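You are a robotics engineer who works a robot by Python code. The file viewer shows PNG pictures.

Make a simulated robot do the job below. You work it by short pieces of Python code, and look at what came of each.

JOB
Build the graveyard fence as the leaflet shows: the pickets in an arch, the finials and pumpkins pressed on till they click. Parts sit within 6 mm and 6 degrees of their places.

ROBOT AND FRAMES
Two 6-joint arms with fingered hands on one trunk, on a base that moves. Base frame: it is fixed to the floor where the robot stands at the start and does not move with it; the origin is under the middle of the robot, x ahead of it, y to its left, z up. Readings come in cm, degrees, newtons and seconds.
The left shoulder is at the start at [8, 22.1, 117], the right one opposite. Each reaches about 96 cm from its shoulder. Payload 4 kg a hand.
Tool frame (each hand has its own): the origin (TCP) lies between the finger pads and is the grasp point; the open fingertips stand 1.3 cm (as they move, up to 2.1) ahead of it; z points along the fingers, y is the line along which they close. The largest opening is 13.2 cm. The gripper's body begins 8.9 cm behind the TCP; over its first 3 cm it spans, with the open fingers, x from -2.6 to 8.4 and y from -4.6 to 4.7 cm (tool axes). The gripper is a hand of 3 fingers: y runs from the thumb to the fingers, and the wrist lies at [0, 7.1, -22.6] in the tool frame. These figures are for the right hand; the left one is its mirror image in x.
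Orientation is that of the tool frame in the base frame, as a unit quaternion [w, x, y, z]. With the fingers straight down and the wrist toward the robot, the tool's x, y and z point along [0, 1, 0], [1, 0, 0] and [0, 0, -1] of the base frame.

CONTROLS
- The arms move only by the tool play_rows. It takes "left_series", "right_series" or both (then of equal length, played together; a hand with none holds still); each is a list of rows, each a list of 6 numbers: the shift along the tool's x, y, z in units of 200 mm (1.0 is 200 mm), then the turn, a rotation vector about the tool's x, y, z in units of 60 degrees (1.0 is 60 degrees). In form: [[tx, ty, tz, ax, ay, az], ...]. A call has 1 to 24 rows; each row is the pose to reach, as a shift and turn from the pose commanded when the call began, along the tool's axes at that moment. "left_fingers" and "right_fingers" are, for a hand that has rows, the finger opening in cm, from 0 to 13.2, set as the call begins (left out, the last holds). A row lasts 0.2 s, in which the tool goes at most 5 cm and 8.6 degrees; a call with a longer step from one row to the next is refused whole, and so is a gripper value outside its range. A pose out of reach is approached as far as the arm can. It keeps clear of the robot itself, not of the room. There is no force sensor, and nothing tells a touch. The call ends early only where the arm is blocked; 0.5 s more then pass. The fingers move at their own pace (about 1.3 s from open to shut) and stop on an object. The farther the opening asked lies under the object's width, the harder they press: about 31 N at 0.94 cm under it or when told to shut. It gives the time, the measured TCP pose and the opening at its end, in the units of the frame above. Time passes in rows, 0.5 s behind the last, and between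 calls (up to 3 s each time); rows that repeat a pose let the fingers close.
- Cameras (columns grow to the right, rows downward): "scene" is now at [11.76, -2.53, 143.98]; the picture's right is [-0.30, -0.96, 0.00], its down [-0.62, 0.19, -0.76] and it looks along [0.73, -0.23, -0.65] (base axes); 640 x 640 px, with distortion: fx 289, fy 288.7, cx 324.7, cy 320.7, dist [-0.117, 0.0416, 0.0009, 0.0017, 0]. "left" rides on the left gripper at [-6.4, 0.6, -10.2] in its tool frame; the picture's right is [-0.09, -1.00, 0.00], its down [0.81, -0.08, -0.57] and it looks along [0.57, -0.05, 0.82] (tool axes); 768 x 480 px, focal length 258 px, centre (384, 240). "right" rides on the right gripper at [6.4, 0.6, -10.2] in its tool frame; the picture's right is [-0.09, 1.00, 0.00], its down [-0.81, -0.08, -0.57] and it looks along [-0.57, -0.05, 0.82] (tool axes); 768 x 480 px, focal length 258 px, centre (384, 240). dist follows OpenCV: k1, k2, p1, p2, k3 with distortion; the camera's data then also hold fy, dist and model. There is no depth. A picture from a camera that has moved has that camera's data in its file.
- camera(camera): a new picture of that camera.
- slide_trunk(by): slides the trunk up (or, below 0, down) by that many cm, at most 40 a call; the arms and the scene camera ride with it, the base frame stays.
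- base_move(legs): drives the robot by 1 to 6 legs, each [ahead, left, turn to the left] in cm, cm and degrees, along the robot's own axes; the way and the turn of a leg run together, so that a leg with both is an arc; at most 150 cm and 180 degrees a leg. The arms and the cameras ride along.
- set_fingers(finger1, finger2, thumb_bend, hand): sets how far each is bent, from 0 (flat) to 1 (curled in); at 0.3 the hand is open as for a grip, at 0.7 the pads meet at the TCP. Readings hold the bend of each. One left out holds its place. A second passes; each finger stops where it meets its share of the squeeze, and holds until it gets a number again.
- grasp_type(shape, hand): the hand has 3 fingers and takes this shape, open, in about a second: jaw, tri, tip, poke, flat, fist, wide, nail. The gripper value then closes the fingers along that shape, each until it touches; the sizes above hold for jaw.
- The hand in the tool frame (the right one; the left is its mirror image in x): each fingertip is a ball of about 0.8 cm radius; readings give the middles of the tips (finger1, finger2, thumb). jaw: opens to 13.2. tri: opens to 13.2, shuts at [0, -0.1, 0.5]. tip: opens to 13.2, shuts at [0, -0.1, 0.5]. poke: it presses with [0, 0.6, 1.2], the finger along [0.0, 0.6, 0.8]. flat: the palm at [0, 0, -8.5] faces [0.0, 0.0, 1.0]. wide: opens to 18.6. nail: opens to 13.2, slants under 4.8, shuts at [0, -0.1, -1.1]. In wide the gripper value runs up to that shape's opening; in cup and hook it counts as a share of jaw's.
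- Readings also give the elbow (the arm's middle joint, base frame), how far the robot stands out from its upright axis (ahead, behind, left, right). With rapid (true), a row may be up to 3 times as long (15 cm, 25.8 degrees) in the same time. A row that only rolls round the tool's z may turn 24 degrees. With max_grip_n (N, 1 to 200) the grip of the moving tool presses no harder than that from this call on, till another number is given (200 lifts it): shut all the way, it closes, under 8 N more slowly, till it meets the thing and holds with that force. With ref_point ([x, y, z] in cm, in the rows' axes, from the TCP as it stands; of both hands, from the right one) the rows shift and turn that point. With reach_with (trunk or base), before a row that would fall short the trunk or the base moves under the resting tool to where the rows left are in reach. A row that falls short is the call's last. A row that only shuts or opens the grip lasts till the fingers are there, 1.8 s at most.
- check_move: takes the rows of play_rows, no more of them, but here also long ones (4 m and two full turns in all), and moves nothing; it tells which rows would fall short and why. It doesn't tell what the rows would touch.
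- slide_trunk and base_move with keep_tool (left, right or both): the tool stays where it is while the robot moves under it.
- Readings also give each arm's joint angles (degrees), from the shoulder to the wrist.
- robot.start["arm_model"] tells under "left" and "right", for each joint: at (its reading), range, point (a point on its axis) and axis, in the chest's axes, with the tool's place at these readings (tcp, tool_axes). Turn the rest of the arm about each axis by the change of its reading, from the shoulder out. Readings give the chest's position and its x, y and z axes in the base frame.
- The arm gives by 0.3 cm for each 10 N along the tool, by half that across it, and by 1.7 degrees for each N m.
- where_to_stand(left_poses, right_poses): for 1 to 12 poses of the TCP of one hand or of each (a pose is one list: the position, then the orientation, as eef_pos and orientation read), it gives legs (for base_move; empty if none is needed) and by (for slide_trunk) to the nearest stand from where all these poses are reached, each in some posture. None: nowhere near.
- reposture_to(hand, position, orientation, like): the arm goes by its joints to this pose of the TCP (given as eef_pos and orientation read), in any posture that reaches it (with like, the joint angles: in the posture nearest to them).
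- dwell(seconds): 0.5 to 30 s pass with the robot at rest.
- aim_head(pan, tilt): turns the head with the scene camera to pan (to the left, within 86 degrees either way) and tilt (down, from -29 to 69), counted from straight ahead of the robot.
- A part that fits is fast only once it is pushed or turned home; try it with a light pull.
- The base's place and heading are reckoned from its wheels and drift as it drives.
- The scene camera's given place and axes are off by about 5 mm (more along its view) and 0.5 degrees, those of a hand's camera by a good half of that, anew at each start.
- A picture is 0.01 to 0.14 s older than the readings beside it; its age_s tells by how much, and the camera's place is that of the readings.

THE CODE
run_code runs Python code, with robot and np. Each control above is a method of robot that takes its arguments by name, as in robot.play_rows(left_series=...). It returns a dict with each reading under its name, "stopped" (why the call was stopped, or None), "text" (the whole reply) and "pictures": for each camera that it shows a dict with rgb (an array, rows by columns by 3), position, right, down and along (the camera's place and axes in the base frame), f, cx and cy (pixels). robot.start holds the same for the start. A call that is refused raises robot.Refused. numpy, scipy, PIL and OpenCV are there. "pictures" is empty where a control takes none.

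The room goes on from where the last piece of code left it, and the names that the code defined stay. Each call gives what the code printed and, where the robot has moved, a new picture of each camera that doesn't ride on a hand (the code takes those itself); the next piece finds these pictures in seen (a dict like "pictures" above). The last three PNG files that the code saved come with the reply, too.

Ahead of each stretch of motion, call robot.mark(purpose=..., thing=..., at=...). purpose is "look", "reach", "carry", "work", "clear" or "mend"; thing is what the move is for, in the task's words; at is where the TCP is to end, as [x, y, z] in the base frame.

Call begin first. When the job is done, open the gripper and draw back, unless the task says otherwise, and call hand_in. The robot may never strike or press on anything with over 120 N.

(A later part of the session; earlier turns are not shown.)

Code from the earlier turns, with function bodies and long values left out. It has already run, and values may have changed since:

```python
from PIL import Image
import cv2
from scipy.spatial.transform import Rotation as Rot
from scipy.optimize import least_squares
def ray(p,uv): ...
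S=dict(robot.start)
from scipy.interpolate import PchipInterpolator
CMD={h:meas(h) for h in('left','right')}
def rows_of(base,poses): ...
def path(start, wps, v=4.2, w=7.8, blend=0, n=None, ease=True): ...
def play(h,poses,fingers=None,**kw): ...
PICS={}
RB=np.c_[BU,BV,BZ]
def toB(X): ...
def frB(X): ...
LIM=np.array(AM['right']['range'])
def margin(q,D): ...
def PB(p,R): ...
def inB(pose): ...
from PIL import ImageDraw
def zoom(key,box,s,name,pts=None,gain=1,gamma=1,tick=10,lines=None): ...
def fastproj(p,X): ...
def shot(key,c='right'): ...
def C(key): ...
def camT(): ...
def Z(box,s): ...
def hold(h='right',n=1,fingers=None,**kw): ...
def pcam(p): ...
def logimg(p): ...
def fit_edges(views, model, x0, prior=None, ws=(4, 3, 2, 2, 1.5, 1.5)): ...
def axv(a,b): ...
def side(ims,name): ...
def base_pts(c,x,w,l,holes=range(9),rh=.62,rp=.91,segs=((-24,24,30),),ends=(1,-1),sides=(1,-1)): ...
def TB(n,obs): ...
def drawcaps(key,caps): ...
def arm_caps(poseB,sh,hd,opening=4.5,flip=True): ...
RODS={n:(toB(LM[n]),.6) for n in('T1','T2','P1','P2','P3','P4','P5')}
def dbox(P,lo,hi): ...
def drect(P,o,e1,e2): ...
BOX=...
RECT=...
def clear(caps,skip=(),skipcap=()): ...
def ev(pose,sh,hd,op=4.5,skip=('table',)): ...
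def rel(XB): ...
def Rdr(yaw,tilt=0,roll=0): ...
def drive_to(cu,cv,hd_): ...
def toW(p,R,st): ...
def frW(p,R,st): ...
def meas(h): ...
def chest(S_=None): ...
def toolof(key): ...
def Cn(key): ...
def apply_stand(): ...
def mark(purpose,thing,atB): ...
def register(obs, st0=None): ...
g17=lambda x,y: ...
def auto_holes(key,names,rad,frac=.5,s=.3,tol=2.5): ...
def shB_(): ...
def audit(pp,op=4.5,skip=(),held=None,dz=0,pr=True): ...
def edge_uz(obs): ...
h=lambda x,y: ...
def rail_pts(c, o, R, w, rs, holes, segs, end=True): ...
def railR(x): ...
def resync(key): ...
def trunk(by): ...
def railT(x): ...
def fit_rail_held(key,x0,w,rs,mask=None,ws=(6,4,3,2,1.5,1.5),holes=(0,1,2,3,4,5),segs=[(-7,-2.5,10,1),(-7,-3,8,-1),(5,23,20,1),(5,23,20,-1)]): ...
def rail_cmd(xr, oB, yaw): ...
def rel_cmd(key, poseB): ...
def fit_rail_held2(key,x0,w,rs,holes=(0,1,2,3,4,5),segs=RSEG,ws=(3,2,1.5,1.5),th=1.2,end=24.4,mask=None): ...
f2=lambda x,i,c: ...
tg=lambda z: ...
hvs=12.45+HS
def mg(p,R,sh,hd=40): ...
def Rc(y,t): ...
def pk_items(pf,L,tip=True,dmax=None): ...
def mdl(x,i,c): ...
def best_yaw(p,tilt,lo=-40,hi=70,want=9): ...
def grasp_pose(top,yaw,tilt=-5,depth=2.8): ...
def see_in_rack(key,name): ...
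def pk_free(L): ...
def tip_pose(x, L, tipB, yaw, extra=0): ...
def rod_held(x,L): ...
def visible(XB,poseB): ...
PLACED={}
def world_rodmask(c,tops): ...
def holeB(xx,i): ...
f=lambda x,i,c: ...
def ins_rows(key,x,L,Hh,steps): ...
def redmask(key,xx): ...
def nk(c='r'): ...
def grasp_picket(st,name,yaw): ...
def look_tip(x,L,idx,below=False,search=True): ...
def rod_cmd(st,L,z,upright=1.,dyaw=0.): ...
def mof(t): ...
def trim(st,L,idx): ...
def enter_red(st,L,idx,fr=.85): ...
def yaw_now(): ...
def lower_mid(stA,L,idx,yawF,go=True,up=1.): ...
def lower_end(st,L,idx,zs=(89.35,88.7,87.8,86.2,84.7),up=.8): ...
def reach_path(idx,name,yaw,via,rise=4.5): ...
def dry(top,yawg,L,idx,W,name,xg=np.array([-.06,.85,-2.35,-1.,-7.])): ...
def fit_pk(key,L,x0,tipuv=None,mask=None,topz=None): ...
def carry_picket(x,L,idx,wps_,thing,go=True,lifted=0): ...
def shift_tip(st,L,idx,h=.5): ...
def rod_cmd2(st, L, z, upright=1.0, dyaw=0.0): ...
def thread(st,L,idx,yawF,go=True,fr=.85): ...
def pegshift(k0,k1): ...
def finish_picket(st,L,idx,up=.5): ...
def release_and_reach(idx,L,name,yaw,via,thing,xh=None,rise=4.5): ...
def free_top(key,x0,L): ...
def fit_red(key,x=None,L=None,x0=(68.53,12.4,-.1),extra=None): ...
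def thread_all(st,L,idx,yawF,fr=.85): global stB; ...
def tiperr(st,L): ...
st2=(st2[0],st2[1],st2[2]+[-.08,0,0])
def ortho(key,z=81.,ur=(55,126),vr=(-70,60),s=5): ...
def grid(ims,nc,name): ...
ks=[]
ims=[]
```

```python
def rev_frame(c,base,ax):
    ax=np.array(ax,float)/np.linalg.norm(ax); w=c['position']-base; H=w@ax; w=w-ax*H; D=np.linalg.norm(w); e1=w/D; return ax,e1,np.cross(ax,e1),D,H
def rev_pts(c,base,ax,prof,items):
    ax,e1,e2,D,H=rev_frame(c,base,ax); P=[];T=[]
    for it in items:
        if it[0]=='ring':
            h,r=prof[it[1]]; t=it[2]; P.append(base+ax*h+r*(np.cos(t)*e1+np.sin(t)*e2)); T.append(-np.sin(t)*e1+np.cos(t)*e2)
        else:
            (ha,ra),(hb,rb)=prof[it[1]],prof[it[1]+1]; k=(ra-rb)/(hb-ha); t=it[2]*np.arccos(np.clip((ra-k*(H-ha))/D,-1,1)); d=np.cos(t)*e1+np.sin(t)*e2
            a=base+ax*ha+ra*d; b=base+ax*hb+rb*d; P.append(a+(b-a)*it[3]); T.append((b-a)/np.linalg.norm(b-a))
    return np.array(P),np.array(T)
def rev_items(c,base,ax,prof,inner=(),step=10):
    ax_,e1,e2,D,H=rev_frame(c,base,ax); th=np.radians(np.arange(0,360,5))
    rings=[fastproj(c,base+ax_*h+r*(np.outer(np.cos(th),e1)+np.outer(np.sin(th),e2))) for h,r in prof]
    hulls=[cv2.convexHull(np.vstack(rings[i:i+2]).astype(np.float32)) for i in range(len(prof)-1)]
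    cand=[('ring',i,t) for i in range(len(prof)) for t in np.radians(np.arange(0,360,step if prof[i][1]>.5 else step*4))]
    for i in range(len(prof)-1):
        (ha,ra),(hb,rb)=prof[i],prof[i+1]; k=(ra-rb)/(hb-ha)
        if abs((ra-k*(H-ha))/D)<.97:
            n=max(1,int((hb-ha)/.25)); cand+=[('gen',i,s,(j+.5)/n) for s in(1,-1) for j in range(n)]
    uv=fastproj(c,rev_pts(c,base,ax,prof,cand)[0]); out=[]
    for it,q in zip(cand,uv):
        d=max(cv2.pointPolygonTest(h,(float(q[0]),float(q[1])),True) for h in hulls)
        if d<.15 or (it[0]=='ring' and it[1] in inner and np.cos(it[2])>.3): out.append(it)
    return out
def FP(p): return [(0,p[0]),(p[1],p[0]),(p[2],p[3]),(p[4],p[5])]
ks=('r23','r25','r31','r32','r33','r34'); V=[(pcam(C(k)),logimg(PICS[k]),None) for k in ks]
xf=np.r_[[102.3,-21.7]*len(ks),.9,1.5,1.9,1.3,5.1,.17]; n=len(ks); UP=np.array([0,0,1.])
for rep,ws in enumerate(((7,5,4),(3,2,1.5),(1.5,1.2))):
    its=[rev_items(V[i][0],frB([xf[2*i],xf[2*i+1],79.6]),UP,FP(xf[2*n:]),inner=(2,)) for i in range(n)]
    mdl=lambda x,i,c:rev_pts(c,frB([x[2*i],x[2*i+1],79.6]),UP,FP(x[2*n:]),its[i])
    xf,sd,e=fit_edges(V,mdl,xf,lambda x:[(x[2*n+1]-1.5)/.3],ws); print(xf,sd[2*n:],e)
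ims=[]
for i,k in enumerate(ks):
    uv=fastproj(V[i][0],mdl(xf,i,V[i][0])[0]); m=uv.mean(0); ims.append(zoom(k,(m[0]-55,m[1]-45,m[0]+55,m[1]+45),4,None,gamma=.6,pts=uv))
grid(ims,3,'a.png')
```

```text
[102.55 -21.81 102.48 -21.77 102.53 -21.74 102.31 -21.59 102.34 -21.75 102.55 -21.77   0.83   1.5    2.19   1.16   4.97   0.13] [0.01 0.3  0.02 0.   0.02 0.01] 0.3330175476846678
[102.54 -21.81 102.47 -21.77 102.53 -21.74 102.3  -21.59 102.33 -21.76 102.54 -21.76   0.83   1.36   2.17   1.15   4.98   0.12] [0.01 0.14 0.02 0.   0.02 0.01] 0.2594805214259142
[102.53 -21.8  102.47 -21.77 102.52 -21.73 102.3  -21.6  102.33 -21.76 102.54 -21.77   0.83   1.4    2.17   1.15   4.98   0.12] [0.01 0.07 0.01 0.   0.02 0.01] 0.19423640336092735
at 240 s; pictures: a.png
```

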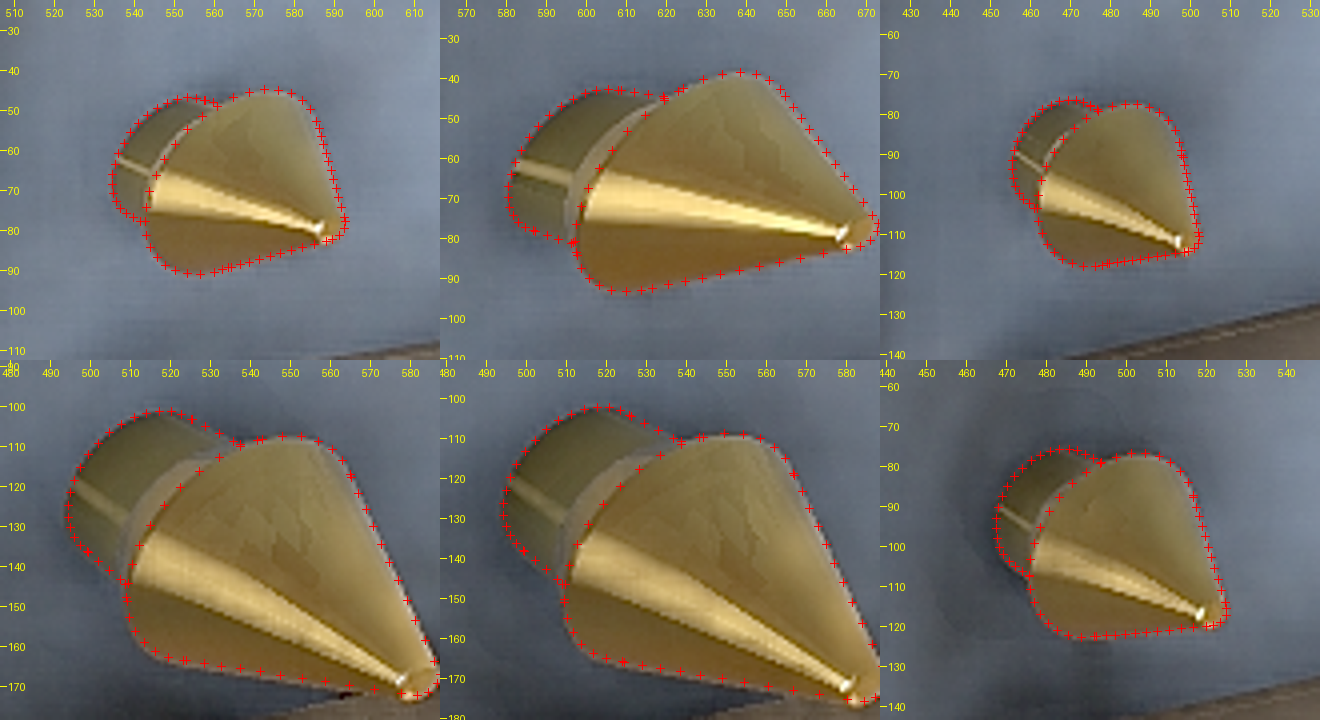

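```python
FIN=FP([.83,1.4,2.17,1.15,4.98,.12])
print(BOX,RECT,RODS['fin1'],LIM)
print(PICS['r97']['S']['right_fingertips'],PICS['r98']['S']['right_fingertips'],PICS['r23']['S']['right_fingertips'],PICS['r23']['S']['right_opening'])
def fin_pose(uv,yaw,h=2.75,z0=79.6,tilt=0,roll=0):
    R=Rdr(yaw,tilt,roll); return np.array([uv[0],uv[1],z0+h])-R@np.array([0,.19,.6]),R
RODS.pop('fin1',None)
for nm,uv in (('C',(102.4,-21.75)),('D',(99,-35.4)),('E?',(94,-48)),('B',(67,-58))):
    print(nm)
    for y in range(10,-260,-20): print('   ',y,ev(fin_pose(uv,y),*shB_(),3.2,('table',)))
```

```text
{'sill': ([122.5, -52, 95.1], [140, 90, 98.0]), 'wall': ([126, -200, 0], [140, 200, 96]), 'wall2': ([126, -200, 0], [140, -49, 300]), 'glass': ([137, -200, 0], [150, 200, 300]), 'side': ([-200, -90, 0], [200, -68, 300]), 'table': ([57.5, -65.3, 76], [124.5, 200, 79.6]), 'rack': ([92.8, -18.3, 79], [104.45, 6.6, 83.65]), 'fbase': ([64.5, -13.5, 79], [72.3, 38.4, 83.8]), 'lantern': ([76, -12, 79], [90, 7.5, 85]), 'rail1': ([66.6, -12, 87.7], [70.3, 37, 89]), 'rail2': ([67.2, -12, 98.3], [69.9, 37, 99.55])} {'leaf': (array([ 71.4, -15.9,  79.8]), array([ -1., -42.,   0.]), array([15.5, -0.1, 26.6])), 'leaf2': (array([102. ,  12. ,  79.8]), array([-1., 42.,  0.]), array([15.5,  0. , 26.6]))} (array([102.3, -21.7,  84.8]), 1.3) [[-107.  107.]
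 [ -66.  124.]
 [   0.    0.]
 [   2.  147.]
 [-164.  164.]
 [-115.  115.]
 [-172.  172.]]
[[1.16, 2.28, 0.45], [-1.19, 2.43, 0.54], [-0.01, -2.37, 0.36]] [[1.16, 2.28, 0.45], [-1.22, 2.33, 0.49], [-0.01, -2.37, 0.36]] [[1.19, 3.71, 0.6], [-1.17, 3.57, 0.56], [0.01, -3.72, 0.41]] 5.55
C
    10 (10.1, (-0.6, 'leaf', 'fore2'))
    -10 (38.7, (-0.6, 'leaf', 'fore2'))
    -30 (33.8, (-0.3, 'leaf', 'fore2'))
    -50 (27.3, (-0.5, 'rack', 'f2c'))
    -70 (19.9, (-0.6, 'rack', 'f2c'))
    -90 (12.6, (-0.4, 'rack', 'f1c'))
    -110 (6.2, (-0.6, 'rack', 'f1c'))
    -130 (1.5, (-0.5, 'rack', 'f1c'))
    -150 (-1.1, (0.0, 'rack', 'f1c'))
    -170 (-1.4, (1.0, 'rack', 'f1c'))
    -190 (0.8, (1.8, 'rack', 'f1c'))
    -210 (5.2, (0.7, 'rack', 'thb'))
    -230 (11.4, (-0.0, 'rack', 'thc'))
    -250 (18.6, (-0.6, 'rack', 'thc'))
D
    10 (15.7, (-2.9, 'leaf', 'fore3'))
    -10 (12.7, (-2.9, 'leaf', 'fore3'))
    -30 (47.7, (-2.6, 'leaf', 'fore3'))
    -50 (48.8, (-1.3, 'leaf', 'fore2'))
    -70 (42.7, (-0.6, 'leaf', 'fore2'))
    -90 (34.2, (0.3, 'leaf', 'fore2'))
    -110 (24.3, (1.4, 'leaf', 'fore2'))
    -130 (16.8, (2.5, 'leaf', 'fore2'))
    -150 (11.8, (2.9, 'leaf', 'fore1'))
    -170 (9.4, (3.1, 'leaf', 'fore1'))
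    -190 (9.3, (3.1, 'leaf', 'fore1'))
    -210 (11.5, (2.9, 'leaf', 'fore1'))
    -230 (16.3, (2.6, 'leaf', 'fore2'))
    -250 (23.6, (1.5, 'leaf', 'fore2'))
E?
    10 (17.1, (-3.5, 'leaf', 'fore3'))
    -10 (19.7, (-3.4, 'leaf', 'fore3'))
    -30 (9.5, (-3.6, 'leaf', 'fore3'))
    -50 (30.9, (-3.6, 'leaf', 'fore3'))
    -70 (34.2, (-3.0, 'leaf', 'fore3'))
    -90 (35.8, (-1.6, 'leaf', 'fore3'))
    -110 (34.2, (-0.6, 'leaf', 'fore2'))
    -130 (23.9, (0.3, 'leaf', 'fore2'))
    -150 (15.9, (1.1, 'leaf', 'fore2'))
    -170 (10.4, (1.6, 'leaf', 'fore2'))
    -190 (7.5, (1.8, 'leaf', 'fore2'))
    -210 (7.2, (1.6, 'leaf', 'fore2'))
    -230 (9.5, (1.0, 'leaf', 'fore2'))
    -250 (14.3, (0.2, 'leaf', 'fore2'))
B
    10 (-48.1, (0.9, 'leaf', 'thb'))
    -10 (-48.6, (1.1, 'leaf', 'thb'))
    -30 (-46.9, (1.9, 'leaf', 'thc'))
    -50 (-42.3, (2.7, 'leaf', 'thc'))
    -70 (-35.2, (3.2, 'leaf', 'f2c'))
    -90 (-27.0, (2.5, 'leaf', 'f2c'))
    -110 (-20.2, (1.9, 'leaf', 'f2c'))
    -130 (-16.0, (1.5, 'leaf', 'f2c'))
    -150 (-14.7, (1.1, 'leaf', 'f2b'))
    -170 (-15.5, (1.2, 'leaf', 'f2b'))
    -190 (-17.9, (1.1, 'leaf', 'f1b'))
    -210 (-21.3, (1.3, 'leaf', 'f1b'))
    -230 (-25.3, (0.3, 'side', 'wrist'))
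    -250 (-29.8, (-0.7, 'side', 'wrist'))
at 240 s; pictures: none, as the robot has not moved
```

```python
def best_fin(uv,sh=None,hd=None,yaws=range(20,-260,-10),tl=(-14,-7,0,7,14),rl=(-14,-7,0,7,14),op=3.2,n=6,skip=('table',),h=2.75,z0=79.6):
    if sh is None: sh,hd=shB_()
    o=[]
    for y in yaws:
        b=[]
        for t in tl:
            for r in rl:
                if np.hypot(t,r)>15: continue
                m,c=ev(fin_pose(uv,y,h=h,z0=z0,tilt=t,roll=r),sh,hd,op,skip)
                if m>3: b.append((round(min(c[0],3.5)-.03*np.hypot(t,r),2),y,t,r,m,c))
        if b: o.append(max(b))
    return o
for nm,uv in (('C',(102.4,-21.75)),('D',(99,-35.4)),('E?',(94,-48))):
    print(nm)
    for b in best_fin(uv,yaws=range(20,-260,-20)): print('   ',b)
```

```text
C
    (np.float64(0.6), 20, -7, 7, 3.8, (0.9, 'leaf', 'fore2'))
    (np.float64(0.98), 0, -14, 0, 16.9, (1.4, 'rack', 'f2c'))
    (np.float64(0.39), -20, -7, 0, 33.0, (0.6, 'rack', 'f2c'))
    (np.float64(-0.2), -40, -7, 7, 36.5, (0.1, 'rack', 'f2c'))
    (np.float64(-0.42), -60, -14, 0, 25.4, (-0.0, 'rack', 'f2c'))
    (np.float64(-0.32), -80, -14, 0, 24.2, (0.1, 'rack', 'f2c'))
    (np.float64(-0.32), -100, -14, 0, 23.1, (0.1, 'rack', 'f1c'))
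    (np.float64(-0.42), -120, -14, 0, 22.2, (-0.0, 'rack', 'f1c'))
    (np.float64(-0.2), -140, -7, -7, 7.3, (0.1, 'rack', 'f1c'))
    (np.float64(0.4), -160, -7, -7, 9.3, (0.7, 'rack', 'f1c'))
    (np.float64(1.19), -180, -7, 0, 11.2, (1.4, 'rack', 'f1c'))
    (np.float64(1.29), -200, 0, -7, 7.1, (1.5, 'rack', 'thb'))
    (np.float64(0.5), -220, 7, -7, 4.6, (0.8, 'rack', 'thc'))
    (np.float64(-0.21), -240, 7, 0, 7.7, (-0.0, 'rack', 'thc'))
D
    (np.float64(0.08), 20, -14, 0, 19.6, (0.5, 'leaf', 'fore2'))
    (np.float64(-3.21), 0, 0, 7, 7.7, (-3.0, 'leaf', 'fore3'))
    (np.float64(0.08), -20, -14, 0, 17.8, (0.5, 'leaf', 'fore2'))
    (np.float64(0.18), -40, -14, 0, 42.1, (0.6, 'leaf', 'fore2'))
    (np.float64(0.4), -60, -7, -7, 37.6, (0.7, 'leaf', 'fore2'))
    (np.float64(1.98), -80, 0, -14, 20.0, (2.4, 'leaf', 'fore2'))
    (np.float64(2.68), -100, 0, -14, 13.5, (3.1, 'leaf', 'fore1'))
    (np.float64(3.2), -120, 7, -7, 9.4, (3.5, 'leaf', 'fore1'))
    (np.float64(3.29), -140, 7, 0, 10.0, (3.5, 'leaf', 'fore1'))
    (np.float64(3.29), -160, 7, 0, 5.5, (4.7, 'leaf', 'fore1'))
    (np.float64(3.29), -180, 7, 0, 3.9, (5.3, 'leaf', 'fore1'))
    (np.float64(3.29), -200, 7, 0, 5.3, (4.8, 'leaf', 'fore1'))
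    (np.float64(3.29), -220, 7, 0, 9.6, (3.6, 'leaf', 'fore1'))
    (np.float64(3.2), -240, 7, 7, 9.0, (3.6, 'leaf', 'fore1'))
E?
    (np.float64(-1.92), 20, -14, 0, 23.2, (-1.5, 'leaf', 'fore3'))
    (np.float64(-2.02), 0, -14, 0, 21.7, (-1.6, 'leaf', 'fore3'))
    (np.float64(-3.5), -20, -7, 7, 5.9, (-3.2, 'leaf', 'fore3'))
    (np.float64(-1.92), -40, -14, 0, 15.6, (-1.5, 'leaf', 'fore3'))
    (np.float64(-1.3), -60, -7, -7, 32.6, (-1.0, 'leaf', 'fore3'))
    (np.float64(-0.6), -80, -7, -7, 32.6, (-0.3, 'leaf', 'fore2'))
    (np.float64(0.58), -100, 0, -14, 27.8, (1.0, 'leaf', 'fore2'))
    (np.float64(1.68), -120, 0, -14, 21.4, (2.1, 'leaf', 'fore2'))
    (np.float64(2.28), -140, 0, -14, 16.9, (2.7, 'leaf', 'fore2'))
    (np.float64(2.98), -160, 14, 0, 5.8, (3.4, 'leaf', 'fore1'))
    (np.float64(3.0), -180, 7, -7, 6.7, (3.3, 'leaf', 'fore1'))
    (np.float64(2.89), -200, 7, 0, 5.1, (3.1, 'leaf', 'fore1'))
    (np.float64(3.0), -220, 7, 7, 6.2, (3.3, 'leaf', 'fore1'))
    (np.float64(2.4), -240, 7, 7, 8.8, (2.7, 'leaf', 'fore2'))
at 240 s; pictures: none, as the robot has not moved
```

```python
PLACED[7]=np.array([68.53,hvs[7],104.1]); RODS['F7']=(PLACED[7],.6)
for i_ in range(1,8):
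    top=PLACED[i_]; o=[]
    for y in (-130,-150,-170,-190,-210):
        for t in (7,):
            m,c=ev(fin_pose(top[:2],y,z0=top[2]-1.2,tilt=t),*shB_(),3.4,('F%d'%i_,)); o.append((y,m,c[0],c[1]))
    print(i_,o)
for b in best_fin((102.4,-21.75),yaws=range(-170,-205,-5),tl=(-8,-4,0,4),rl=(-8,-4,0,4)): print(b)
print([ (y,t,r,ev(fin_pose((102.4,-21.75),y,tilt=t,roll=r),*shB_(),3.2)) for y in(-185,-190,-195) for t,r in((0,0),(-3,0),(-5,0))])
```

```text
1 [(-130, -34.5, 1.2, 'postL'), (-150, -24.7, 2.3, 'postL'), (-170, -11.8, 3.2, 'postL'), (-190, 3.0, 3.0, 'F2'), (-210, 18.0, 2.1, 'F2')]
2 [(-130, -4.7, 2.3, 'F3'), (-150, -1.6, 3.3, 'F3'), (-170, 5.3, 3.9, 'F3'), (-190, 15.6, 3.0, 'F3'), (-210, 27.4, 2.1, 'F3')]
3 [(-130, -22.0, 2.3, 'F4'), (-150, -14.1, 3.3, 'F4'), (-170, -3.8, 3.9, 'F4'), (-190, 8.0, 3.0, 'F4'), (-210, 20.2, 2.1, 'F4')]
4 [(-130, -31.8, 3.8, 'F3'), (-150, -22.0, 4.1, 'F3'), (-170, -10.6, 4.6, 'F3'), (-190, 1.5, 4.6, 'F5'), (-210, 13.9, 4.1, 'F5')]
5 [(-130, -33.6, 0.9, 'F4'), (-150, -23.7, 2.1, 'F4'), (-170, -12.1, 3.0, 'F4'), (-190, 0.3, 3.9, 'F4'), (-210, 13.3, 3.3, 'F4')]
6 [(-130, -34.2, 0.9, 'F5'), (-150, -24.6, 2.1, 'F5'), (-170, -13.1, 3.0, 'F5'), (-190, -0.4, 3.9, 'F5'), (-210, 13.2, 3.3, 'F5')]
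7 [(-130, -33.8, 0.9, 'F6'), (-150, -24.8, 2.1, 'F6'), (-170, -13.6, 3.0, 'F6'), (-190, -0.9, 3.2, 'postR'), (-210, 13.1, 2.4, 'postR')]
(np.float64(0.88), -170, -4, 0, 5.7, (1.0, 'rack', 'f1c'))
(np.float64(1.08), -175, -4, 0, 5.9, (1.2, 'rack', 'f1c'))
(np.float64(1.28), -180, -4, 0, 6.3, (1.4, 'rack', 'f1c'))
(np.float64(1.48), -185, -4, 0, 6.8, (1.6, 'rack', 'f1c'))
(np.float64(1.68), -190, -4, 0, 7.4, (1.8, 'rack', 'thb'))
(np.float64(1.66), -195, 0, -8, 5.8, (1.9, 'rack', 'thb'))
(np.float64(1.36), -200, 0, -8, 7.6, (1.6, 'rack', 'thb'))
[(-185, 0, 0, (0.1, (1.6, 'rack', 'f1c'))), (-185, -3, 0, (5.2, (1.6, 'rack', 'f1c'))), (-185, -5, 0, (8.4, (1.6, 'rack', 'f1c'))), (-190, 0, 0, (0.8, (1.8, 'rack', 'f1c'))), (-190, -3, 0, (5.8, (1.8, 'rack', 'thb'))), (-190, -5, 0, (9.0, (1.7, 'rack', 'thb'))), (-195, 0, 0, (1.8, (1.6, 'rack', 'thb'))), (-195, -3, 0, (6.6, (1.5, 'rack', 'thb'))), (-195, -5, 0, (9.6, (1.4, 'rack', 'thb')))]
at 240 s; pictures: none, as the robot has not moved
```

```python
def fpose(p,yaw,tilt=0,roll=0): return np.array(p,float),Rdr(yaw,tilt,roll)
g0,R0=inB(CMD['right'])
gD,RD=fin_pose((99,-35.4),-110,tilt=3,roll=-10)
print(ev((gD,RD),*shB_(),3.4))
wps=[(g0+[0,0,5.5],R0),fpose((74,-6,112),5,-2),fpose((88,-13,113),-35,0,-3),fpose((98,-25,107),-75,2,-8),(gD+[.3,2,16],Rdr(-98,3,-10)),(gD+[0,0,9],RD)]
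pp=path(CMD['right'],[PB(*w) for w in wps],v=4.4)
audit(pp,3.2,skip=('table','rail2','F7'))
```

```text
(13.7, (3.0, 'leaf', 'fore1'))
0 [ 69.07  -4.27 104.05] m 25 D 42.4 [ -23.  120.  -27.  -90. -125.] [(2.0, 'postR', 'f1b'), (4.0, 'F6', 'thc')]
1 [ 69.15  -4.29 107.69] m 18 D 39.9 [ -24.  125.  -29.  -97. -126.] [(2.5, 'postR', 'f1c'), (4.2, 'F6', 'thc')]
2 [ 70.69  -4.8  110.17] m 13 D 38.3 [ -23.  128.  -33. -102. -124.] [(3.7, 'postR', 'f1c'), (5.3, 'F6', 'f2c')]
3 [ 73.16  -5.68 111.76] m 10 D 37.2 [ -20.  130.  -37. -105. -122.] [(5.1, 'postR', 'f1c'), (6.8, 'F6', 'f2c')]
4 [ 75.5   -6.6  112.23] m 8 D 37.2 [ -16.  130.  -39. -107. -120.] [(6.2, 'postR', 'f1c'), (8.1, 'lanR', 'thc')]
5 [ 78.2   -7.69 112.53] m 6 D 37.7 [ -11.  129.  -41. -109. -120.] [(6.8, 'lanR', 'thc'), (7.9, 'postR', 'f1c')]
6 [ 81.11  -8.97 112.76] m 4 D 38.3 [  -6.  128.  -42. -111. -119.] [(6.4, 'lanR', 'thc'), (8.5, 'leaf', 'thc')]
7 [ 84.02 -10.41 112.91] m 3 D 39.2 [  -0.  126.  -43. -112. -118.] [(6.8, 'lanR', 'f1c'), (6.8, 'leaf', 'thc')]
8 [ 86.68 -12.02 112.99] m 1 D 40.1 [   5.  125.  -45. -114. -117.] [(6.1, 'leaf', 'thc'), (6.9, 'lanR', 'f1c')]
9 [ 88.97 -13.79 112.94] m -1 D 41.2 [  10.  123.  -46. -116. -116.] [(5.9, 'leaf', 'f1c'), (7.7, 'lanR', 'f1c')]
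10 [ 91.34 -15.77 112.37] m -2 D 42.8 [  15.  120.  -46. -117. -114.] [(5.2, 'leaf', 'f1c'), (9.1, 'lanR', 'f1c')]
11 [ 93.68 -17.95 111.33] m -2 D 44.7 [  20.  116.  -47. -117. -111.] [(5.5, 'leaf', 'f1c'), (10.9, 'lanR', 'f1c')]
12 [ 95.75 -20.32 109.94] m -3 D 46.8 [  25.  111.  -47. -118. -108.] [(6.6, 'leaf', 'f1c'), (12.6, 'lanR', 'f1b')]
13 [ 97.3  -22.85 108.35] m -3 D 48.8 [  30.  107.  -46. -118. -104.] [(7.8, 'leaf', 'f1c'), (14.6, 'lanR', 'f1b')]
14 [ 98.09 -25.52 106.67] m -3 D 50.4 [  34.  103.  -46. -118. -100.] [(8.7, 'leaf', 'f1b'), (16.5, 'lanR', 'f1b')]
15 [ 98.63 -28.68 104.45] m -3 D 52.2 [  40.  100.  -45. -118.  -96.] [(9.5, 'leaf', 'f1b'), (18.5, 'lanR', 'fore1')]
16 [ 99.11 -31.77 101.6 ] m -1 D 54.5 [  45.   94.  -43. -116.  -90.] [(8.5, 'leaf', 'cam'), (19.1, 'lanR', 'fore1')]
17 [ 99.36 -33.86  98.34] m 0 D 57.3 [  49.   87.  -41. -115.  -84.] [(7.3, 'leaf', 'cam'), (18.5, 'rack', 'f2c')]
18 [ 99.22 -35.17  94.26] m 3 D 60.4 [  51.   78.  -37. -112.  -75.] [(6.3, 'leaf', 'fore1'), (16.7, 'rack', 'f1c')]
19 [ 99.04 -35.58  91.95] m 5 D 62.1 [  53.   73.  -35. -110.  -70.] [(5.5, 'leaf', 'fore1'), (15.6, 'rack', 'f1b')]
rows 20 min margin -3.2 worst (2.0, 'postR', 'f1b')
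at 240 s; pictures: none, as the robot has not moved
```

```python
import time
def ytr(R,near):
    # yaw,tilt,roll of a tool orientation (bench), yaw nearest to 'near'
    s=least_squares(lambda a:Rot.from_matrix(Rdr(*a).T@R).as_rotvec(),[near,0,0]); return s.x
def curve(Wp,N):
    Wp=np.array(Wp,float); d=[max(np.linalg.norm(Wp[i+1,:3]-Wp[i,:3])/4.4,np.linalg.norm(Wp[i+1,3:]-Wp[i,3:])/7.8,1e-3) for i in range(len(Wp)-1)]
    s=np.r_[0,np.cumsum(d)]; return PchipInterpolator(s,Wp),s[-1]
def rows6(Wp,ease=True,v=1.):
    f,T=curve(Wp,0); N=max(2,int(np.ceil(T/v+1)))
    while True:
        sp=np.ones(N)
        if ease and N>3: sp[0]=sp[-1]=.5
        Q=f(np.r_[0,np.clip(np.cumsum(sp)/sp.sum()*T,0,T)]); out=[PB(q[:3],Rdr(*q[3:])) for q in Q]
        if all(np.linalg.norm(out[i+1][0]-out[i][0])<4.9 and np.degrees(Rot.from_matrix(out[i][1].T@out[i+1][1]).magnitude())<8.4 for i in range(N)): return out[1:]
        N+=1
def optpath(Wp,free,op,skip=('table',),held=None,mwant=5,cwant=3.5,iters=500,seed=0,n=18,lean=16):
    Wp=np.array(Wp,float); sh,hd=shB_(); rng=np.random.default_rng(seed); t0=time.time()
    def cost(Wp):
        f,T=curve(Wp,0); c=T*.25
        for q in f(np.linspace(0,T,n+2)[1:-1]):
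            R=Rdr(*q[3:]); caps,qq,D=arm_caps((q[:3],R),sh,hd,op)
            for k,(a,b,r) in (held or {}).items(): caps[k]=(q[:3]+R@a,q[:3]+R@b,r)
            c+=.15*max(0,mwant-margin(qq,D))**2+.5*max(0,cwant-clear(caps,skip)[0][0])**2+.05*max(0,np.hypot(q[4],q[5])-lean)**2
        dd=np.diff(Wp,axis=0); c+=.06*np.linalg.norm(dd[:,:3],axis=1).sum()+.01*np.linalg.norm(dd[:,3:],axis=1).sum()
        return c
    b=cost(Wp); sg=np.array([1.5,1.5,1.5,6,2.5,2.5])
    for it in range(iters):
        W2=Wp.copy(); i=rng.choice(free); W2[i]+=rng.normal(size=6)*sg*(rng.random(6)<.5)*(1 if it<iters*.6 else .4); c=cost(W2)
        if c<b: b,Wp=c,W2
        if time.time()-t0>40: break
    print('cost %.2f'%b,'iters',it); print(Wp.round(1)); return Wp
def now6(near): p,R=inB(CMD['right']); return np.r_[p,ytr(R,near)]
c6=now6(24); print(c6)
Wp=[c6,c6+[0,0,5.5,0,0,0],[75,-6,111.5,10,0,0],[89,-14,112.5,-20,0,0],[98,-26,104,-60,2,-4],np.r_[gD+[0,0,9],-102,3,-9]]
Wp=optpath(Wp,[2,3,4],3.2,skip=('table','rail2','F7'))
pp=rows6(Wp); audit(pp,3.2,skip=('table','rail2','F7'))
```

```text
[ 69.07  -4.27 101.55  23.96  -8.27  -0.35]
cost 10.14 iters 499
[[  69.1   -4.3  101.5   24.    -8.3   -0.3]
 [  69.1   -4.3  107.    24.    -8.3   -0.3]
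 [  73.    -4.5  110.8   14.2   -7.9   -0.5]
 [  89.2  -17.4  111.4  -31.2   -3.8   -3.2]
 [  96.2  -26.7  102.7  -70.8   -1.6   -5.8]
 [  99.   -35.6   92.  -102.     3.    -9. ]]
0 [ 69.07  -4.27 103.79] m 25 D 42.6 [ -23.  120.  -27.  -90. -125.] [(2.0, 'postR', 'f1b'), (4.0, 'F6', 'thc')]
1 [ 69.16  -4.27 107.54] m 19 D 40.0 [ -23.  125.  -27.  -96. -128.] [(2.4, 'postR', 'f1c'), (4.1, 'F6', 'thc')]
2 [ 72.33  -4.43 110.6 ] m 13 D 38.7 [ -18.  127.  -29. -102. -129.] [(4.6, 'postR', 'f1c'), (5.4, 'F6', 'f2c')]
3 [ 75.21  -5.01 110.95] m 12 D 38.9 [ -13.  127.  -30. -103. -127.] [(5.8, 'postR', 'f1c'), (6.8, 'F6', 'f2c')]
4 [ 78.06  -6.53 111.11] m 11 D 38.9 [  -8.  127.  -32. -104. -126.] [(6.0, 'lanR', 'thc'), (7.3, 'postR', 'f1c')]
5 [ 80.88  -8.71 111.22] m 10 D 38.7 [  -2.  127.  -33. -105. -125.] [(4.8, 'lanR', 'thc'), (8.1, 'leaf', 'thc')]
6 [ 83.57 -11.26 111.3 ] m 9 D 38.5 [   3.  128.  -34. -106. -125.] [(5.2, 'leaf', 'thc'), (5.3, 'lanR', 'f2c')]
7 [ 86.03 -13.88 111.35] m 9 D 38.6 [   9.  128.  -35. -106. -124.] [(3.8, 'leaf', 'thc'), (5.4, 'lanR', 'f2c')]
8 [ 88.16 -16.27 111.37] m 8 D 38.9 [  14.  127.  -37. -107. -124.] [(4.1, 'leaf', 'f1c'), (6.9, 'lanR', 'f2c')]
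9 [ 89.91 -18.2  111.28] m 7 D 39.6 [  19.  126.  -38. -108. -122.] [(3.8, 'leaf', 'f1c'), (8.7, 'lanR', 'f2c')]
10 [ 91.45 -19.9  110.46] m 6 D 40.9 [  22.  123.  -39. -109. -119.] [(3.5, 'leaf', 'f1c'), (10.2, 'lanR', 'f2b')]
11 [ 92.85 -21.53 108.96] m 6 D 42.7 [  26.  120.  -40. -109. -115.] [(3.4, 'leaf', 'f1c'), (11.3, 'lanR', 'f2b')]
12 [ 94.1  -23.13 107.04] m 6 D 44.8 [  29.  115.  -40. -109. -110.] [(4.1, 'leaf', 'f1b'), (12.2, 'lanR', 'f1b')]
13 [ 95.2  -24.77 104.93] m 6 D 47.0 [  33.  111.  -41. -109. -105.] [(4.7, 'leaf', 'f1b'), (13.6, 'lanR', 'f1a')]
14 [ 96.14 -26.53 102.88] m 6 D 49.2 [  36.  106.  -40. -109. -100.] [(6.1, 'leaf', 'f1a'), (14.9, 'lanR', 'f1a')]
15 [ 96.95 -28.4  100.83] m 6 D 51.5 [  39.  101.  -40. -109.  -95.] [(5.7, 'leaf', 'cam'), (16.8, 'lanR', 'f1a')]
16 [ 97.69 -30.36  98.54] m 7 D 54.0 [  43.   95.  -40. -108.  -90.] [(5.0, 'leaf', 'cam'), (16.3, 'rack', 'f2c')]
17 [ 98.33 -32.4   96.03] m 7 D 56.7 [  46.   88.  -40. -108.  -84.] [(4.8, 'leaf', 'cam'), (15.7, 'rack', 'f2c')]
18 [ 98.84 -34.51  93.35] m 8 D 59.7 [  49.   80.  -39. -107.  -78.] [(5.5, 'leaf', 'cam'), (15.7, 'rack', 'f1b')]
19 [ 99.04 -35.58  91.95] m 9 D 61.2 [  51.   76.  -38. -106.  -75.] [(5.6, 'leaf', 'fore1'), (15.5, 'rack', 'f1b')]
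rows 20 min margin 5.9 worst (2.0, 'postR', 'f1b')
at 240 s; pictures: none, as the robot has not moved
```

```python
print(robot.check_move(right_series=rows_of(CMD['right'],pp))['text'][:400])
_,ims=release_and_reach(7,23.4,None,0,[],'picket',xh=st2[1]); side(ims,'b.png')
mark('reach','finial',gD)
play('right',pp,fingers=3.2); k=nk(); shot(k); print(k)
zoom(k,(0,0,768,480),1.6,'a.png',tick=50,gamma=.75)
```

```text
every row is in reach
right fingertips at the last pose, as now bent (base frame): [[90.3, -49.9, 91.7], [92.5, -50.8, 91.3], [90.9, -51.8, 91.8]]
right t 241.0 at [ 67.3  -16.56 101.49] dev [ 0.1  -0.01 -0.06] rot dev [-0.06 -0.05 -0.27] open 3.16 chest z 157.96
['r106'] top [ 68.59  -4.45 104.26] lean u,v [0.07 0.06] sd [0.04 0.06 0.09 0.28 0.3 ] med 0.12
right t 245.9 at [ 90.87 -52.78  92.  ] dev [-0.21 -0.06  0.05] rot dev [ 0.04  0.12 -0.16] open 3.2 chest z 157.88
r107
at 246 s; pictures: scene, b.png, a.png
```

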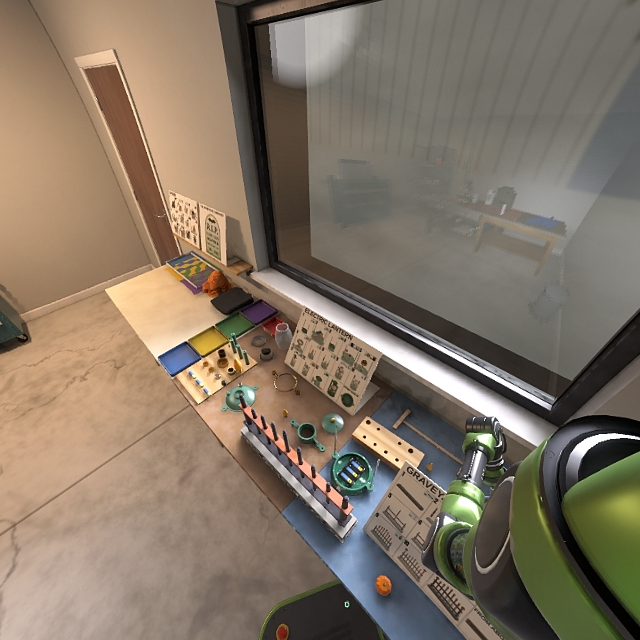

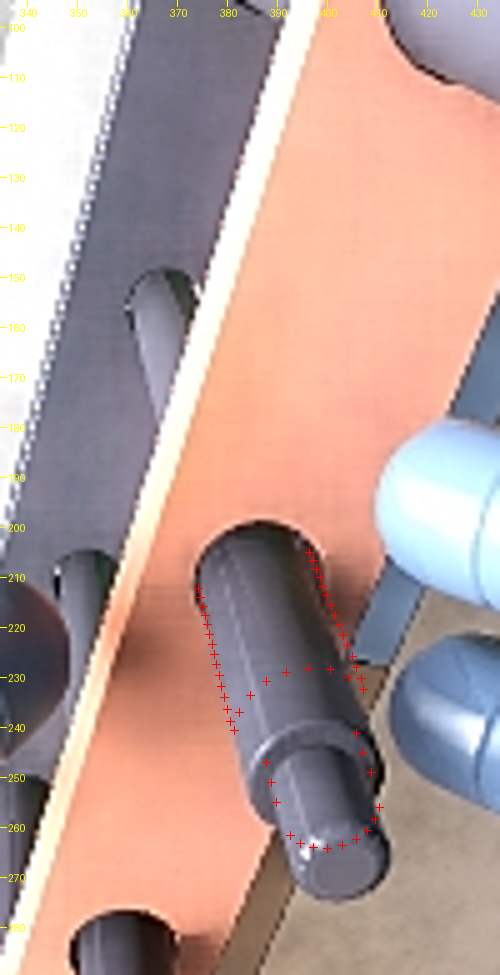

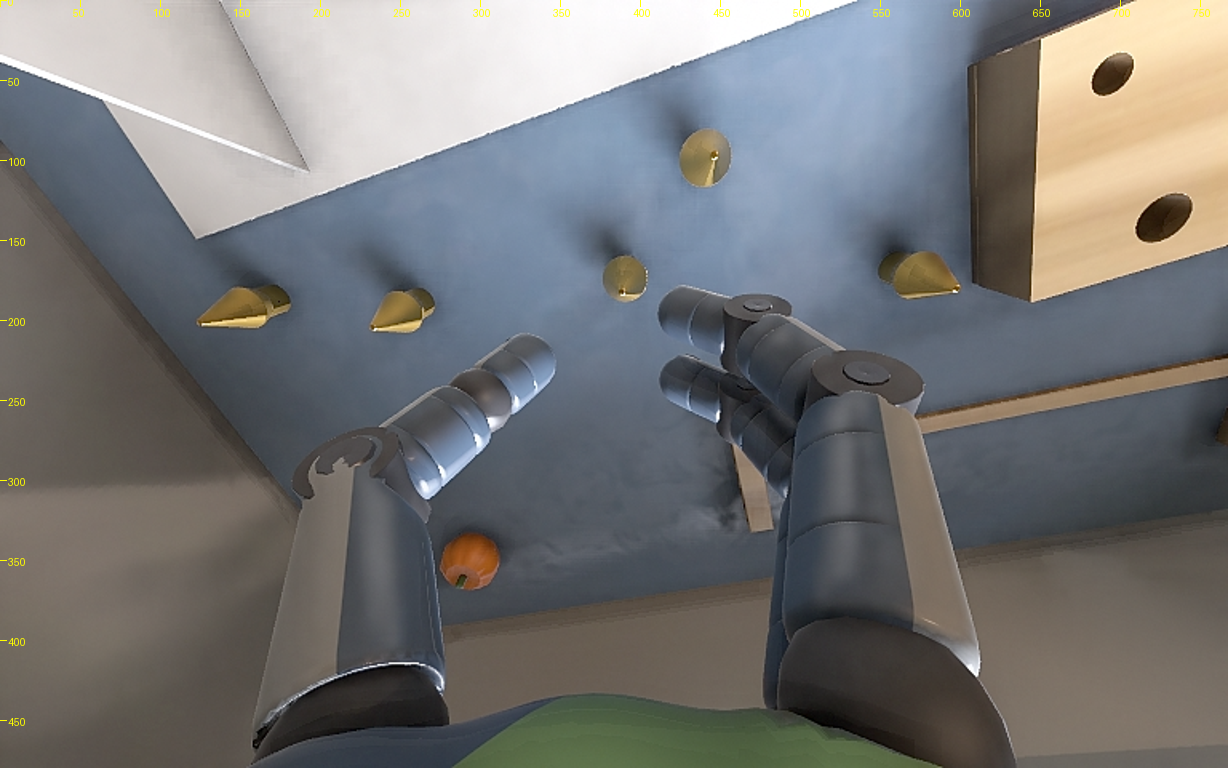

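```python
def see_fin(key,uv0,prof=None,z0=79.6,ws=(5,4,3,2,1.5,1.2),mask=None,inner=(2,),s=5,half=35,freez=False):
    prof=prof or FIN; c=pcam(Cn(key)); V=[(c,logimg(PICS[key]),mask)]; x=np.array([uv0[0],uv0[1],z0],float)
    for w in (ws[:3],ws[3:]):
        its=rev_items(c,frB(x),UP,prof,inner=inner); mdl=lambda x,i,c:rev_pts(c,frB(x),UP,prof,its)
        if freez: x,sd,e=fit_edges(V,mdl,x,None,w)
        else:
            x2,sd,e=fit_edges(V,lambda y,i,c:mdl(np.r_[y,z0],i,c),x[:2],None,w); x=np.r_[x2,z0]
    uv=fastproj(c,mdl(x,0,c)[0]); m=uv.mean(0); print(key,'at',x,'sd',sd,'med %.2f'%e)
    return x,zoom(key,(m[0]-half,m[1]-half,m[0]+half,m[1]+half),s,None,pts=uv,gamma=.7)
def guess(key,uv,z): 
    c=pcam(Cn(key)); d=ray(c,uv); o=c['position']; return toB(o+d*(z-o[2])/d[2])
FINS={}; ims=[]
for nm,uv in (('C',(597,180)),('G',(446,96)),('D',(389,182)),('E',(233,205)),('F',(124,202))):
    x_,I=see_fin('r107',guess('r107',uv,84.6)); FINS[nm]=x_; ims.append(I)
grid(ims,3,'a.png'); print('pumpkin',guess('r107',(293,350),81.5), 'plate corner',guess('r107',(122,148),79.8),'rib',guess('r107',(192,106),79.8))
```

```text
r107 at [102.59 -21.98  79.6 ] sd [0.01 0.01] med 0.21
r107 at [ 94.59 -30.66  79.6 ] sd [0.02 0.01] med 0.31
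r107 at [ 98.65 -35.65  79.6 ] sd [0.01 0.02] med 0.16
r107 at [ 96.81 -47.88  79.6 ] sd [0.01 0.01] med 0.19
r107 at [ 94.02 -56.44  79.6 ] sd [0.01 0.02] med 0.20
pumpkin [115.49 -53.19  81.5 ] plate corner [ 89.66 -58.67  79.8 ] rib [ 88.81 -50.12  79.8 ]
at 246 s; pictures: a.png
```

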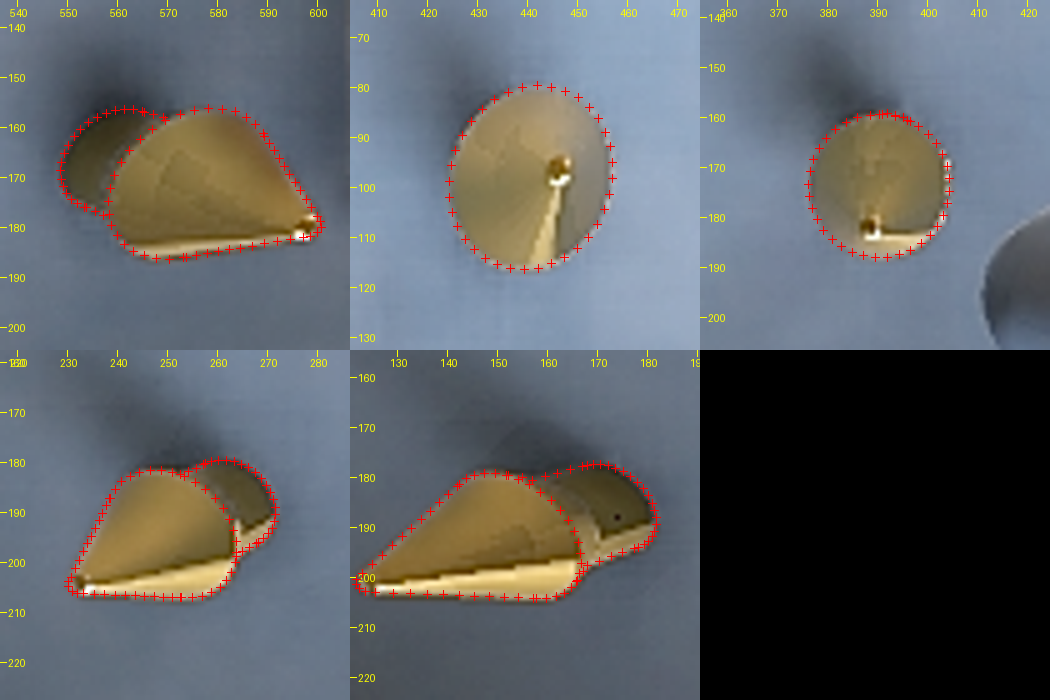

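```python
for nm,uv in (('C',0),('E',0),('F',0)): see_fin('r107',FINS[nm],freez=True,ws=(2,1.5,1.2,1.2))
def add_fin(nm,b): RODS['f'+nm]=(np.array(b)+[0,0,2.9],1.15); RODS['t'+nm]=(np.array(b)+[0,0,5.],.45)
def del_fin(nm): RODS.pop('f'+nm,None); RODS.pop('t'+nm,None)
for nm,b in FINS.items(): add_fin(nm,b)
BOX['plate']=([71,-58.5,79],[90.8,-16,80.0])
GY=.25; GZ=.5
def fin_pose(uv,yaw,h=1.45,z0=79.6,tilt=0,roll=0):
    R=Rdr(yaw,tilt,roll); return np.array([uv[0],uv[1],z0+h])-R@np.array([0,GY,GZ]),R
for nm in 'DGEFC':
    print(nm); o=best_fin(FINS[nm][:2],yaws=range(20,-260,-15),tl=(-8,-4,0,4,8,12),rl=(-8,-4,0,4,8),h=1.45,skip=('table','f'+nm,'t'+nm))
    for b in sorted(o)[::-1][:7]: print('   ',b)
```

```text
r107 at [102.83 -21.62  78.86] sd [0.04 0.07 0.13] med 0.18
r107 at [ 96.81 -47.87  79.62] sd [0.02 0.1  0.15] med 0.18
r107 at [ 94.02 -56.49  79.56] sd [0.01 0.13 0.12] med 0.19
D
    (np.float64(3.33), -160, 4, -4, 5.8, (3.8, 'leaf', 'fore1'))
    (np.float64(3.26), -145, 8, 0, 3.6, (3.8, 'fG', 'f1c'))
    (np.float64(3.23), -175, 4, -4, 5.5, (3.4, 'fG', 'thc'))
    (np.float64(2.93), -130, 8, -4, 4.7, (3.2, 'fG', 'f1c'))
    (np.float64(2.36), -115, 8, -8, 5.2, (2.7, 'fG', 'f1c'))
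    (np.float64(2.33), -190, 4, -8, 6.4, (2.6, 'fG', 'thb'))
    (np.float64(1.63), -100, 4, -8, 15.2, (1.9, 'fG', 'f1b'))
G
    (np.float64(1.42), -130, 12, -4, 7.2, (1.8, 'plate', 'thc'))
    (np.float64(1.37), -115, 12, -8, 7.9, (1.8, 'leaf', 'fore2'))
    (np.float64(1.16), -145, 8, 0, 8.2, (1.4, 'plate', 'thc'))
    (np.float64(0.94), -160, 12, 0, 3.6, (1.3, 'plate', 'thc'))
    (np.float64(0.83), -190, 8, 4, 7.3, (1.1, 'fD', 'f2b'))
    (np.float64(0.78), -175, 4, 0, 7.2, (0.9, 'plate', 'thc'))
    (np.float64(0.68), -205, 0, 4, 11.8, (0.8, 'fD', 'f2b'))
E
    (np.float64(3.33), -235, 4, 4, 5.5, (3.5, 'leaf', 'fore1'))
    (np.float64(3.23), -250, 4, 8, 4.4, (3.5, 'fF', 'f2b'))
    (np.float64(3.18), -220, 4, 0, 5.6, (3.3, 'plate', 'thc'))
    (np.float64(3.03), -145, 8, -4, 4.4, (3.3, 'plate', 'thc'))
    (np.float64(2.96), -130, 8, -8, 5.1, (3.3, 'leaf', 'fore1'))
    (np.float64(2.88), -205, 4, 0, 4.4, (3.0, 'plate', 'thc'))
    (np.float64(2.76), -160, 8, 0, 3.1, (3.0, 'plate', 'thc'))
F
    (np.float64(1.33), -250, -4, 8, 9.7, (1.6, 'plate', 'thc'))
    (np.float64(1.08), -235, 0, 4, 6.0, (1.2, 'plate', 'thc'))
    (np.float64(1.07), -115, 12, -8, 10.0, (1.5, 'leaf', 'fore2'))
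    (np.float64(1.03), -130, 8, -4, 11.5, (1.3, 'plate', 'thc'))
    (np.float64(0.8), -220, 0, 0, 6.8, (0.8, 'plate', 'thc'))
    (np.float64(0.76), -145, 8, 0, 9.3, (1.0, 'plate', 'thc'))
    (np.float64(0.53), -160, 8, 4, 6.3, (0.8, 'plate', 'thc'))
C
    (np.float64(1.83), -190, -4, -4, 4.6, (2.0, 'rack', 'thb'))
    (np.float64(1.26), -175, -8, 0, 7.7, (1.5, 'rack', 'f1c'))
    (np.float64(0.86), -205, 0, -8, 4.4, (1.1, 'rack', 'thb'))
    (np.float64(0.56), -160, -8, -8, 5.8, (0.9, 'rack', 'f1b'))
    (np.float64(0.36), 20, -8, 8, 6.5, (0.7, 'leaf', 'fore2'))
    (np.float64(0.33), -10, -8, -4, 25.4, (0.6, 'leaf', 'fore2'))
    (np.float64(0.06), 5, -8, 0, 13.6, (0.3, 'leaf', 'fore2'))
at 246 s; pictures: none, as the robot has not moved
```

```python
def pose6(pose,near): return np.r_[pose[0],ytr(pose[1],near)]
def fin_in_tool(key,x0,prof=None,mask=None,pz=.12,pt=6,inner=(2,),box=(340,150,440,260),ws=(4,3,2,1.5,1.2,1.2)):
    # x: base in tool (3), tilt x,y of the downward axis (deg)
    prof=prof or FIN; ct=pcam(camT()); x=np.array(x0,float); V=[(ct,logimg(PICS[key]),mask)]
    for w in (ws[:3],ws[3:]):
        its=rev_items(ct,x[:3],-axv(*x[3:]),prof,inner=inner); mdl=lambda x,i,c:rev_pts(c,x[:3],-axv(*x[3:]),prof,its)
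        x,sd,e=fit_edges(V,mdl,x,lambda y:[(y[2]-x0[2])/pz,(y[3]-x0[3])/pt,(y[4]-x0[4])/pt],w)
    print(key,'base in tool',x[:3],'tilt',x[3:],'sd',sd,'med %.2f'%e)
    uv=fastproj(ct,mdl(x,0,ct)[0])
    if mask is not None: uv=uv[mask[uv[:,1].round().astype(int),uv[:,0].round().astype(int)]==0]
    return x,zoom(key,box,8,None,pts=uv,gamma=.7)
def world_to_tool(key,baseB):
    pa,Ra=toolof(key); a=Ra.T@[0,0,-1.]; return np.r_[Ra.T@(frB(baseB)-pa),np.degrees(np.arctan(a[:2]/a[2]))]
nm='D'; gp=fin_pose(FINS[nm][:2],-130,tilt=4,roll=-4); tgt=inB(rel_cmd('r107',gp)); g6=pose6(tgt,-130); c6=now6(-102)
Wp=[c6,g6+[0,0,4.3,5,0,-1],g6]; pp=rows6(Wp,v=.7)
m,w=audit(pp,3.2,skip=('table','f'+nm,'t'+nm)); assert m>3 and w[0]>1.5
play('right',pp); k=nk(); shot(k); print(S['right_fingertips'])
x0=world_to_tool(k,FINS[nm]); print(x0)
x,I=fin_in_tool(k,x0,pt=.3); side([I],'a.png')
```

```text
0 [ 98.97 -35.6   91.79] m 8 D 61.2 [  52.   76.  -38. -107.  -73.] [(5.5, 'leaf', 'fore1'), (7.0, 'tG', 'f1c')]
1 [ 98.83 -35.63  90.96] m 7 D 61.9 [  52.   74.  -36. -108.  -67.] [(5.2, 'leaf', 'fore1'), (6.4, 'tG', 'f1c')]
2 [ 98.72 -35.65  89.62] m 7 D 63.0 [  52.   70.  -34. -108.  -61.] [(4.7, 'leaf', 'fore1'), (5.4, 'tG', 'f1c')]
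3 [ 98.66 -35.67  87.92] m 8 D 64.4 [  53.   66.  -32. -107.  -55.] [(4.1, 'leaf', 'fore1'), (4.3, 'tG', 'f1c')]
4 [ 98.63 -35.67  86.03] m 10 D 65.9 [  53.   60.  -30. -105.  -49.] [(3.5, 'leaf', 'fore1'), (3.8, 'tG', 'f1c')]
5 [ 98.63 -35.67  83.34] m 14 D 68.0 [  54.   51.  -28. -101.  -43.] [(2.9, 'leaf', 'fore1'), (3.1, 'fG', 'f1c')]
6 [ 98.63 -35.67  81.71] m 11 D 69.3 [ 54.  44. -27. -98. -40.] [(2.7, 'leaf', 'fore1'), (3.2, 'fG', 'f1c')]
rows 7 min margin 6.6 worst (2.7, 'leaf', 'fore1')
right t 248.5 at [ 90.64 -52.66  81.74] dev [-0.02  0.07  0.03] rot dev [-0.08  0.15 -0.39] open 3.2 chest z 158.05
[[1.23, 2.38, 0.48], [-1.15, 2.25, 0.46], [0.02, -2.47, 0.39]]
[-0.29  0.21  2.1  -3.86  4.15]
r108 base in tool [-0.23  0.16  1.95] tilt [-4.    3.92] sd [0.02 0.01 0.04 0.29 0.25] med 0.19
at 248 s; pictures: scene, a.png
```

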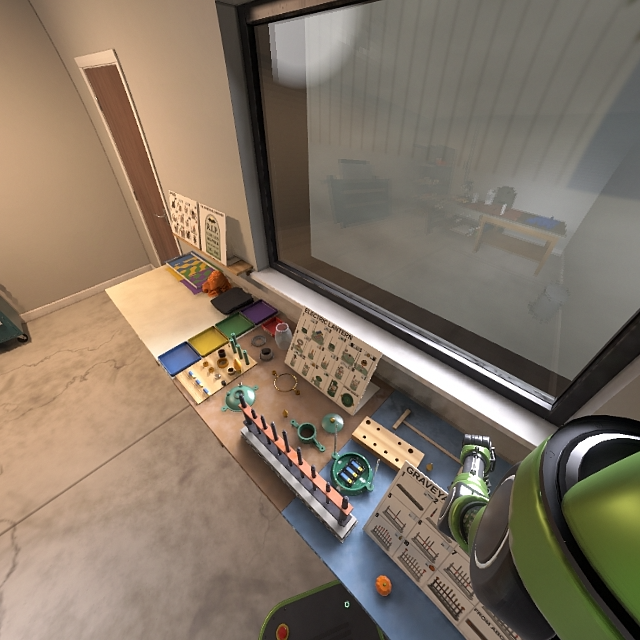

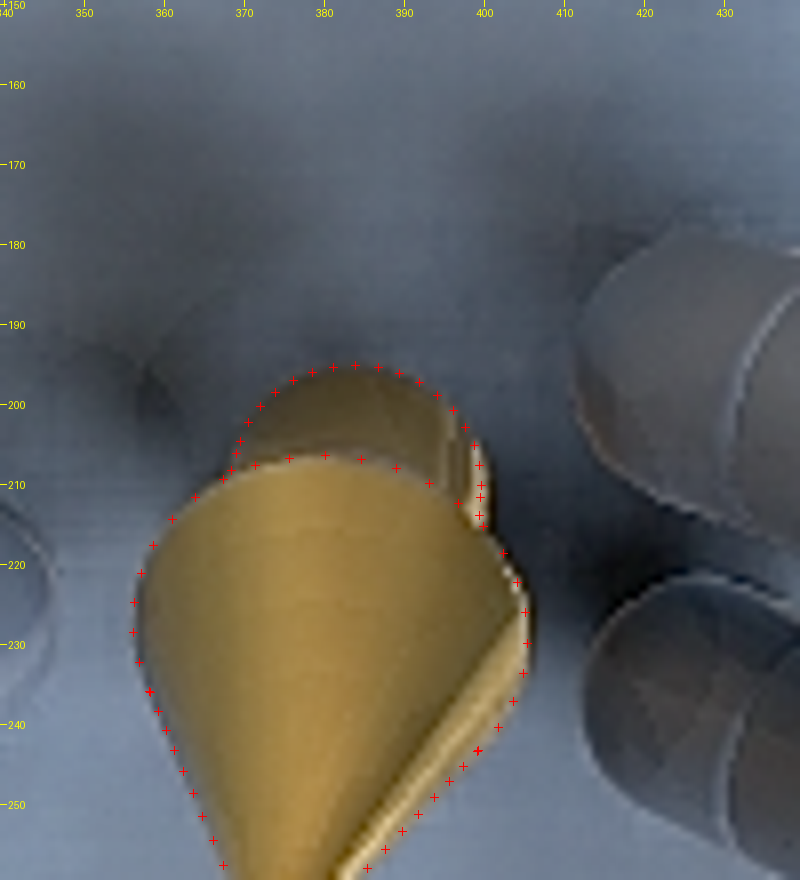

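```python
hold(fingers=0,max_grip_n=7); print(S['right_fingertips']); k=nk(); shot(k)
zoom(k,(330,160,440,300),7,'a.png',gamma=.7)
```

```text
right t 249.9 at [ 90.63 -52.66  81.75] dev [-0.03  0.07  0.04] rot dev [ 0.02  0.1  -0.4 ] open 0.86 chest z 158.05
[[1.19, 1.08, 0.54], [-1.21, 1.33, 0.47], [0.07, -1.3, 0.38]]
at 250 s; pictures: scene, a.png
```

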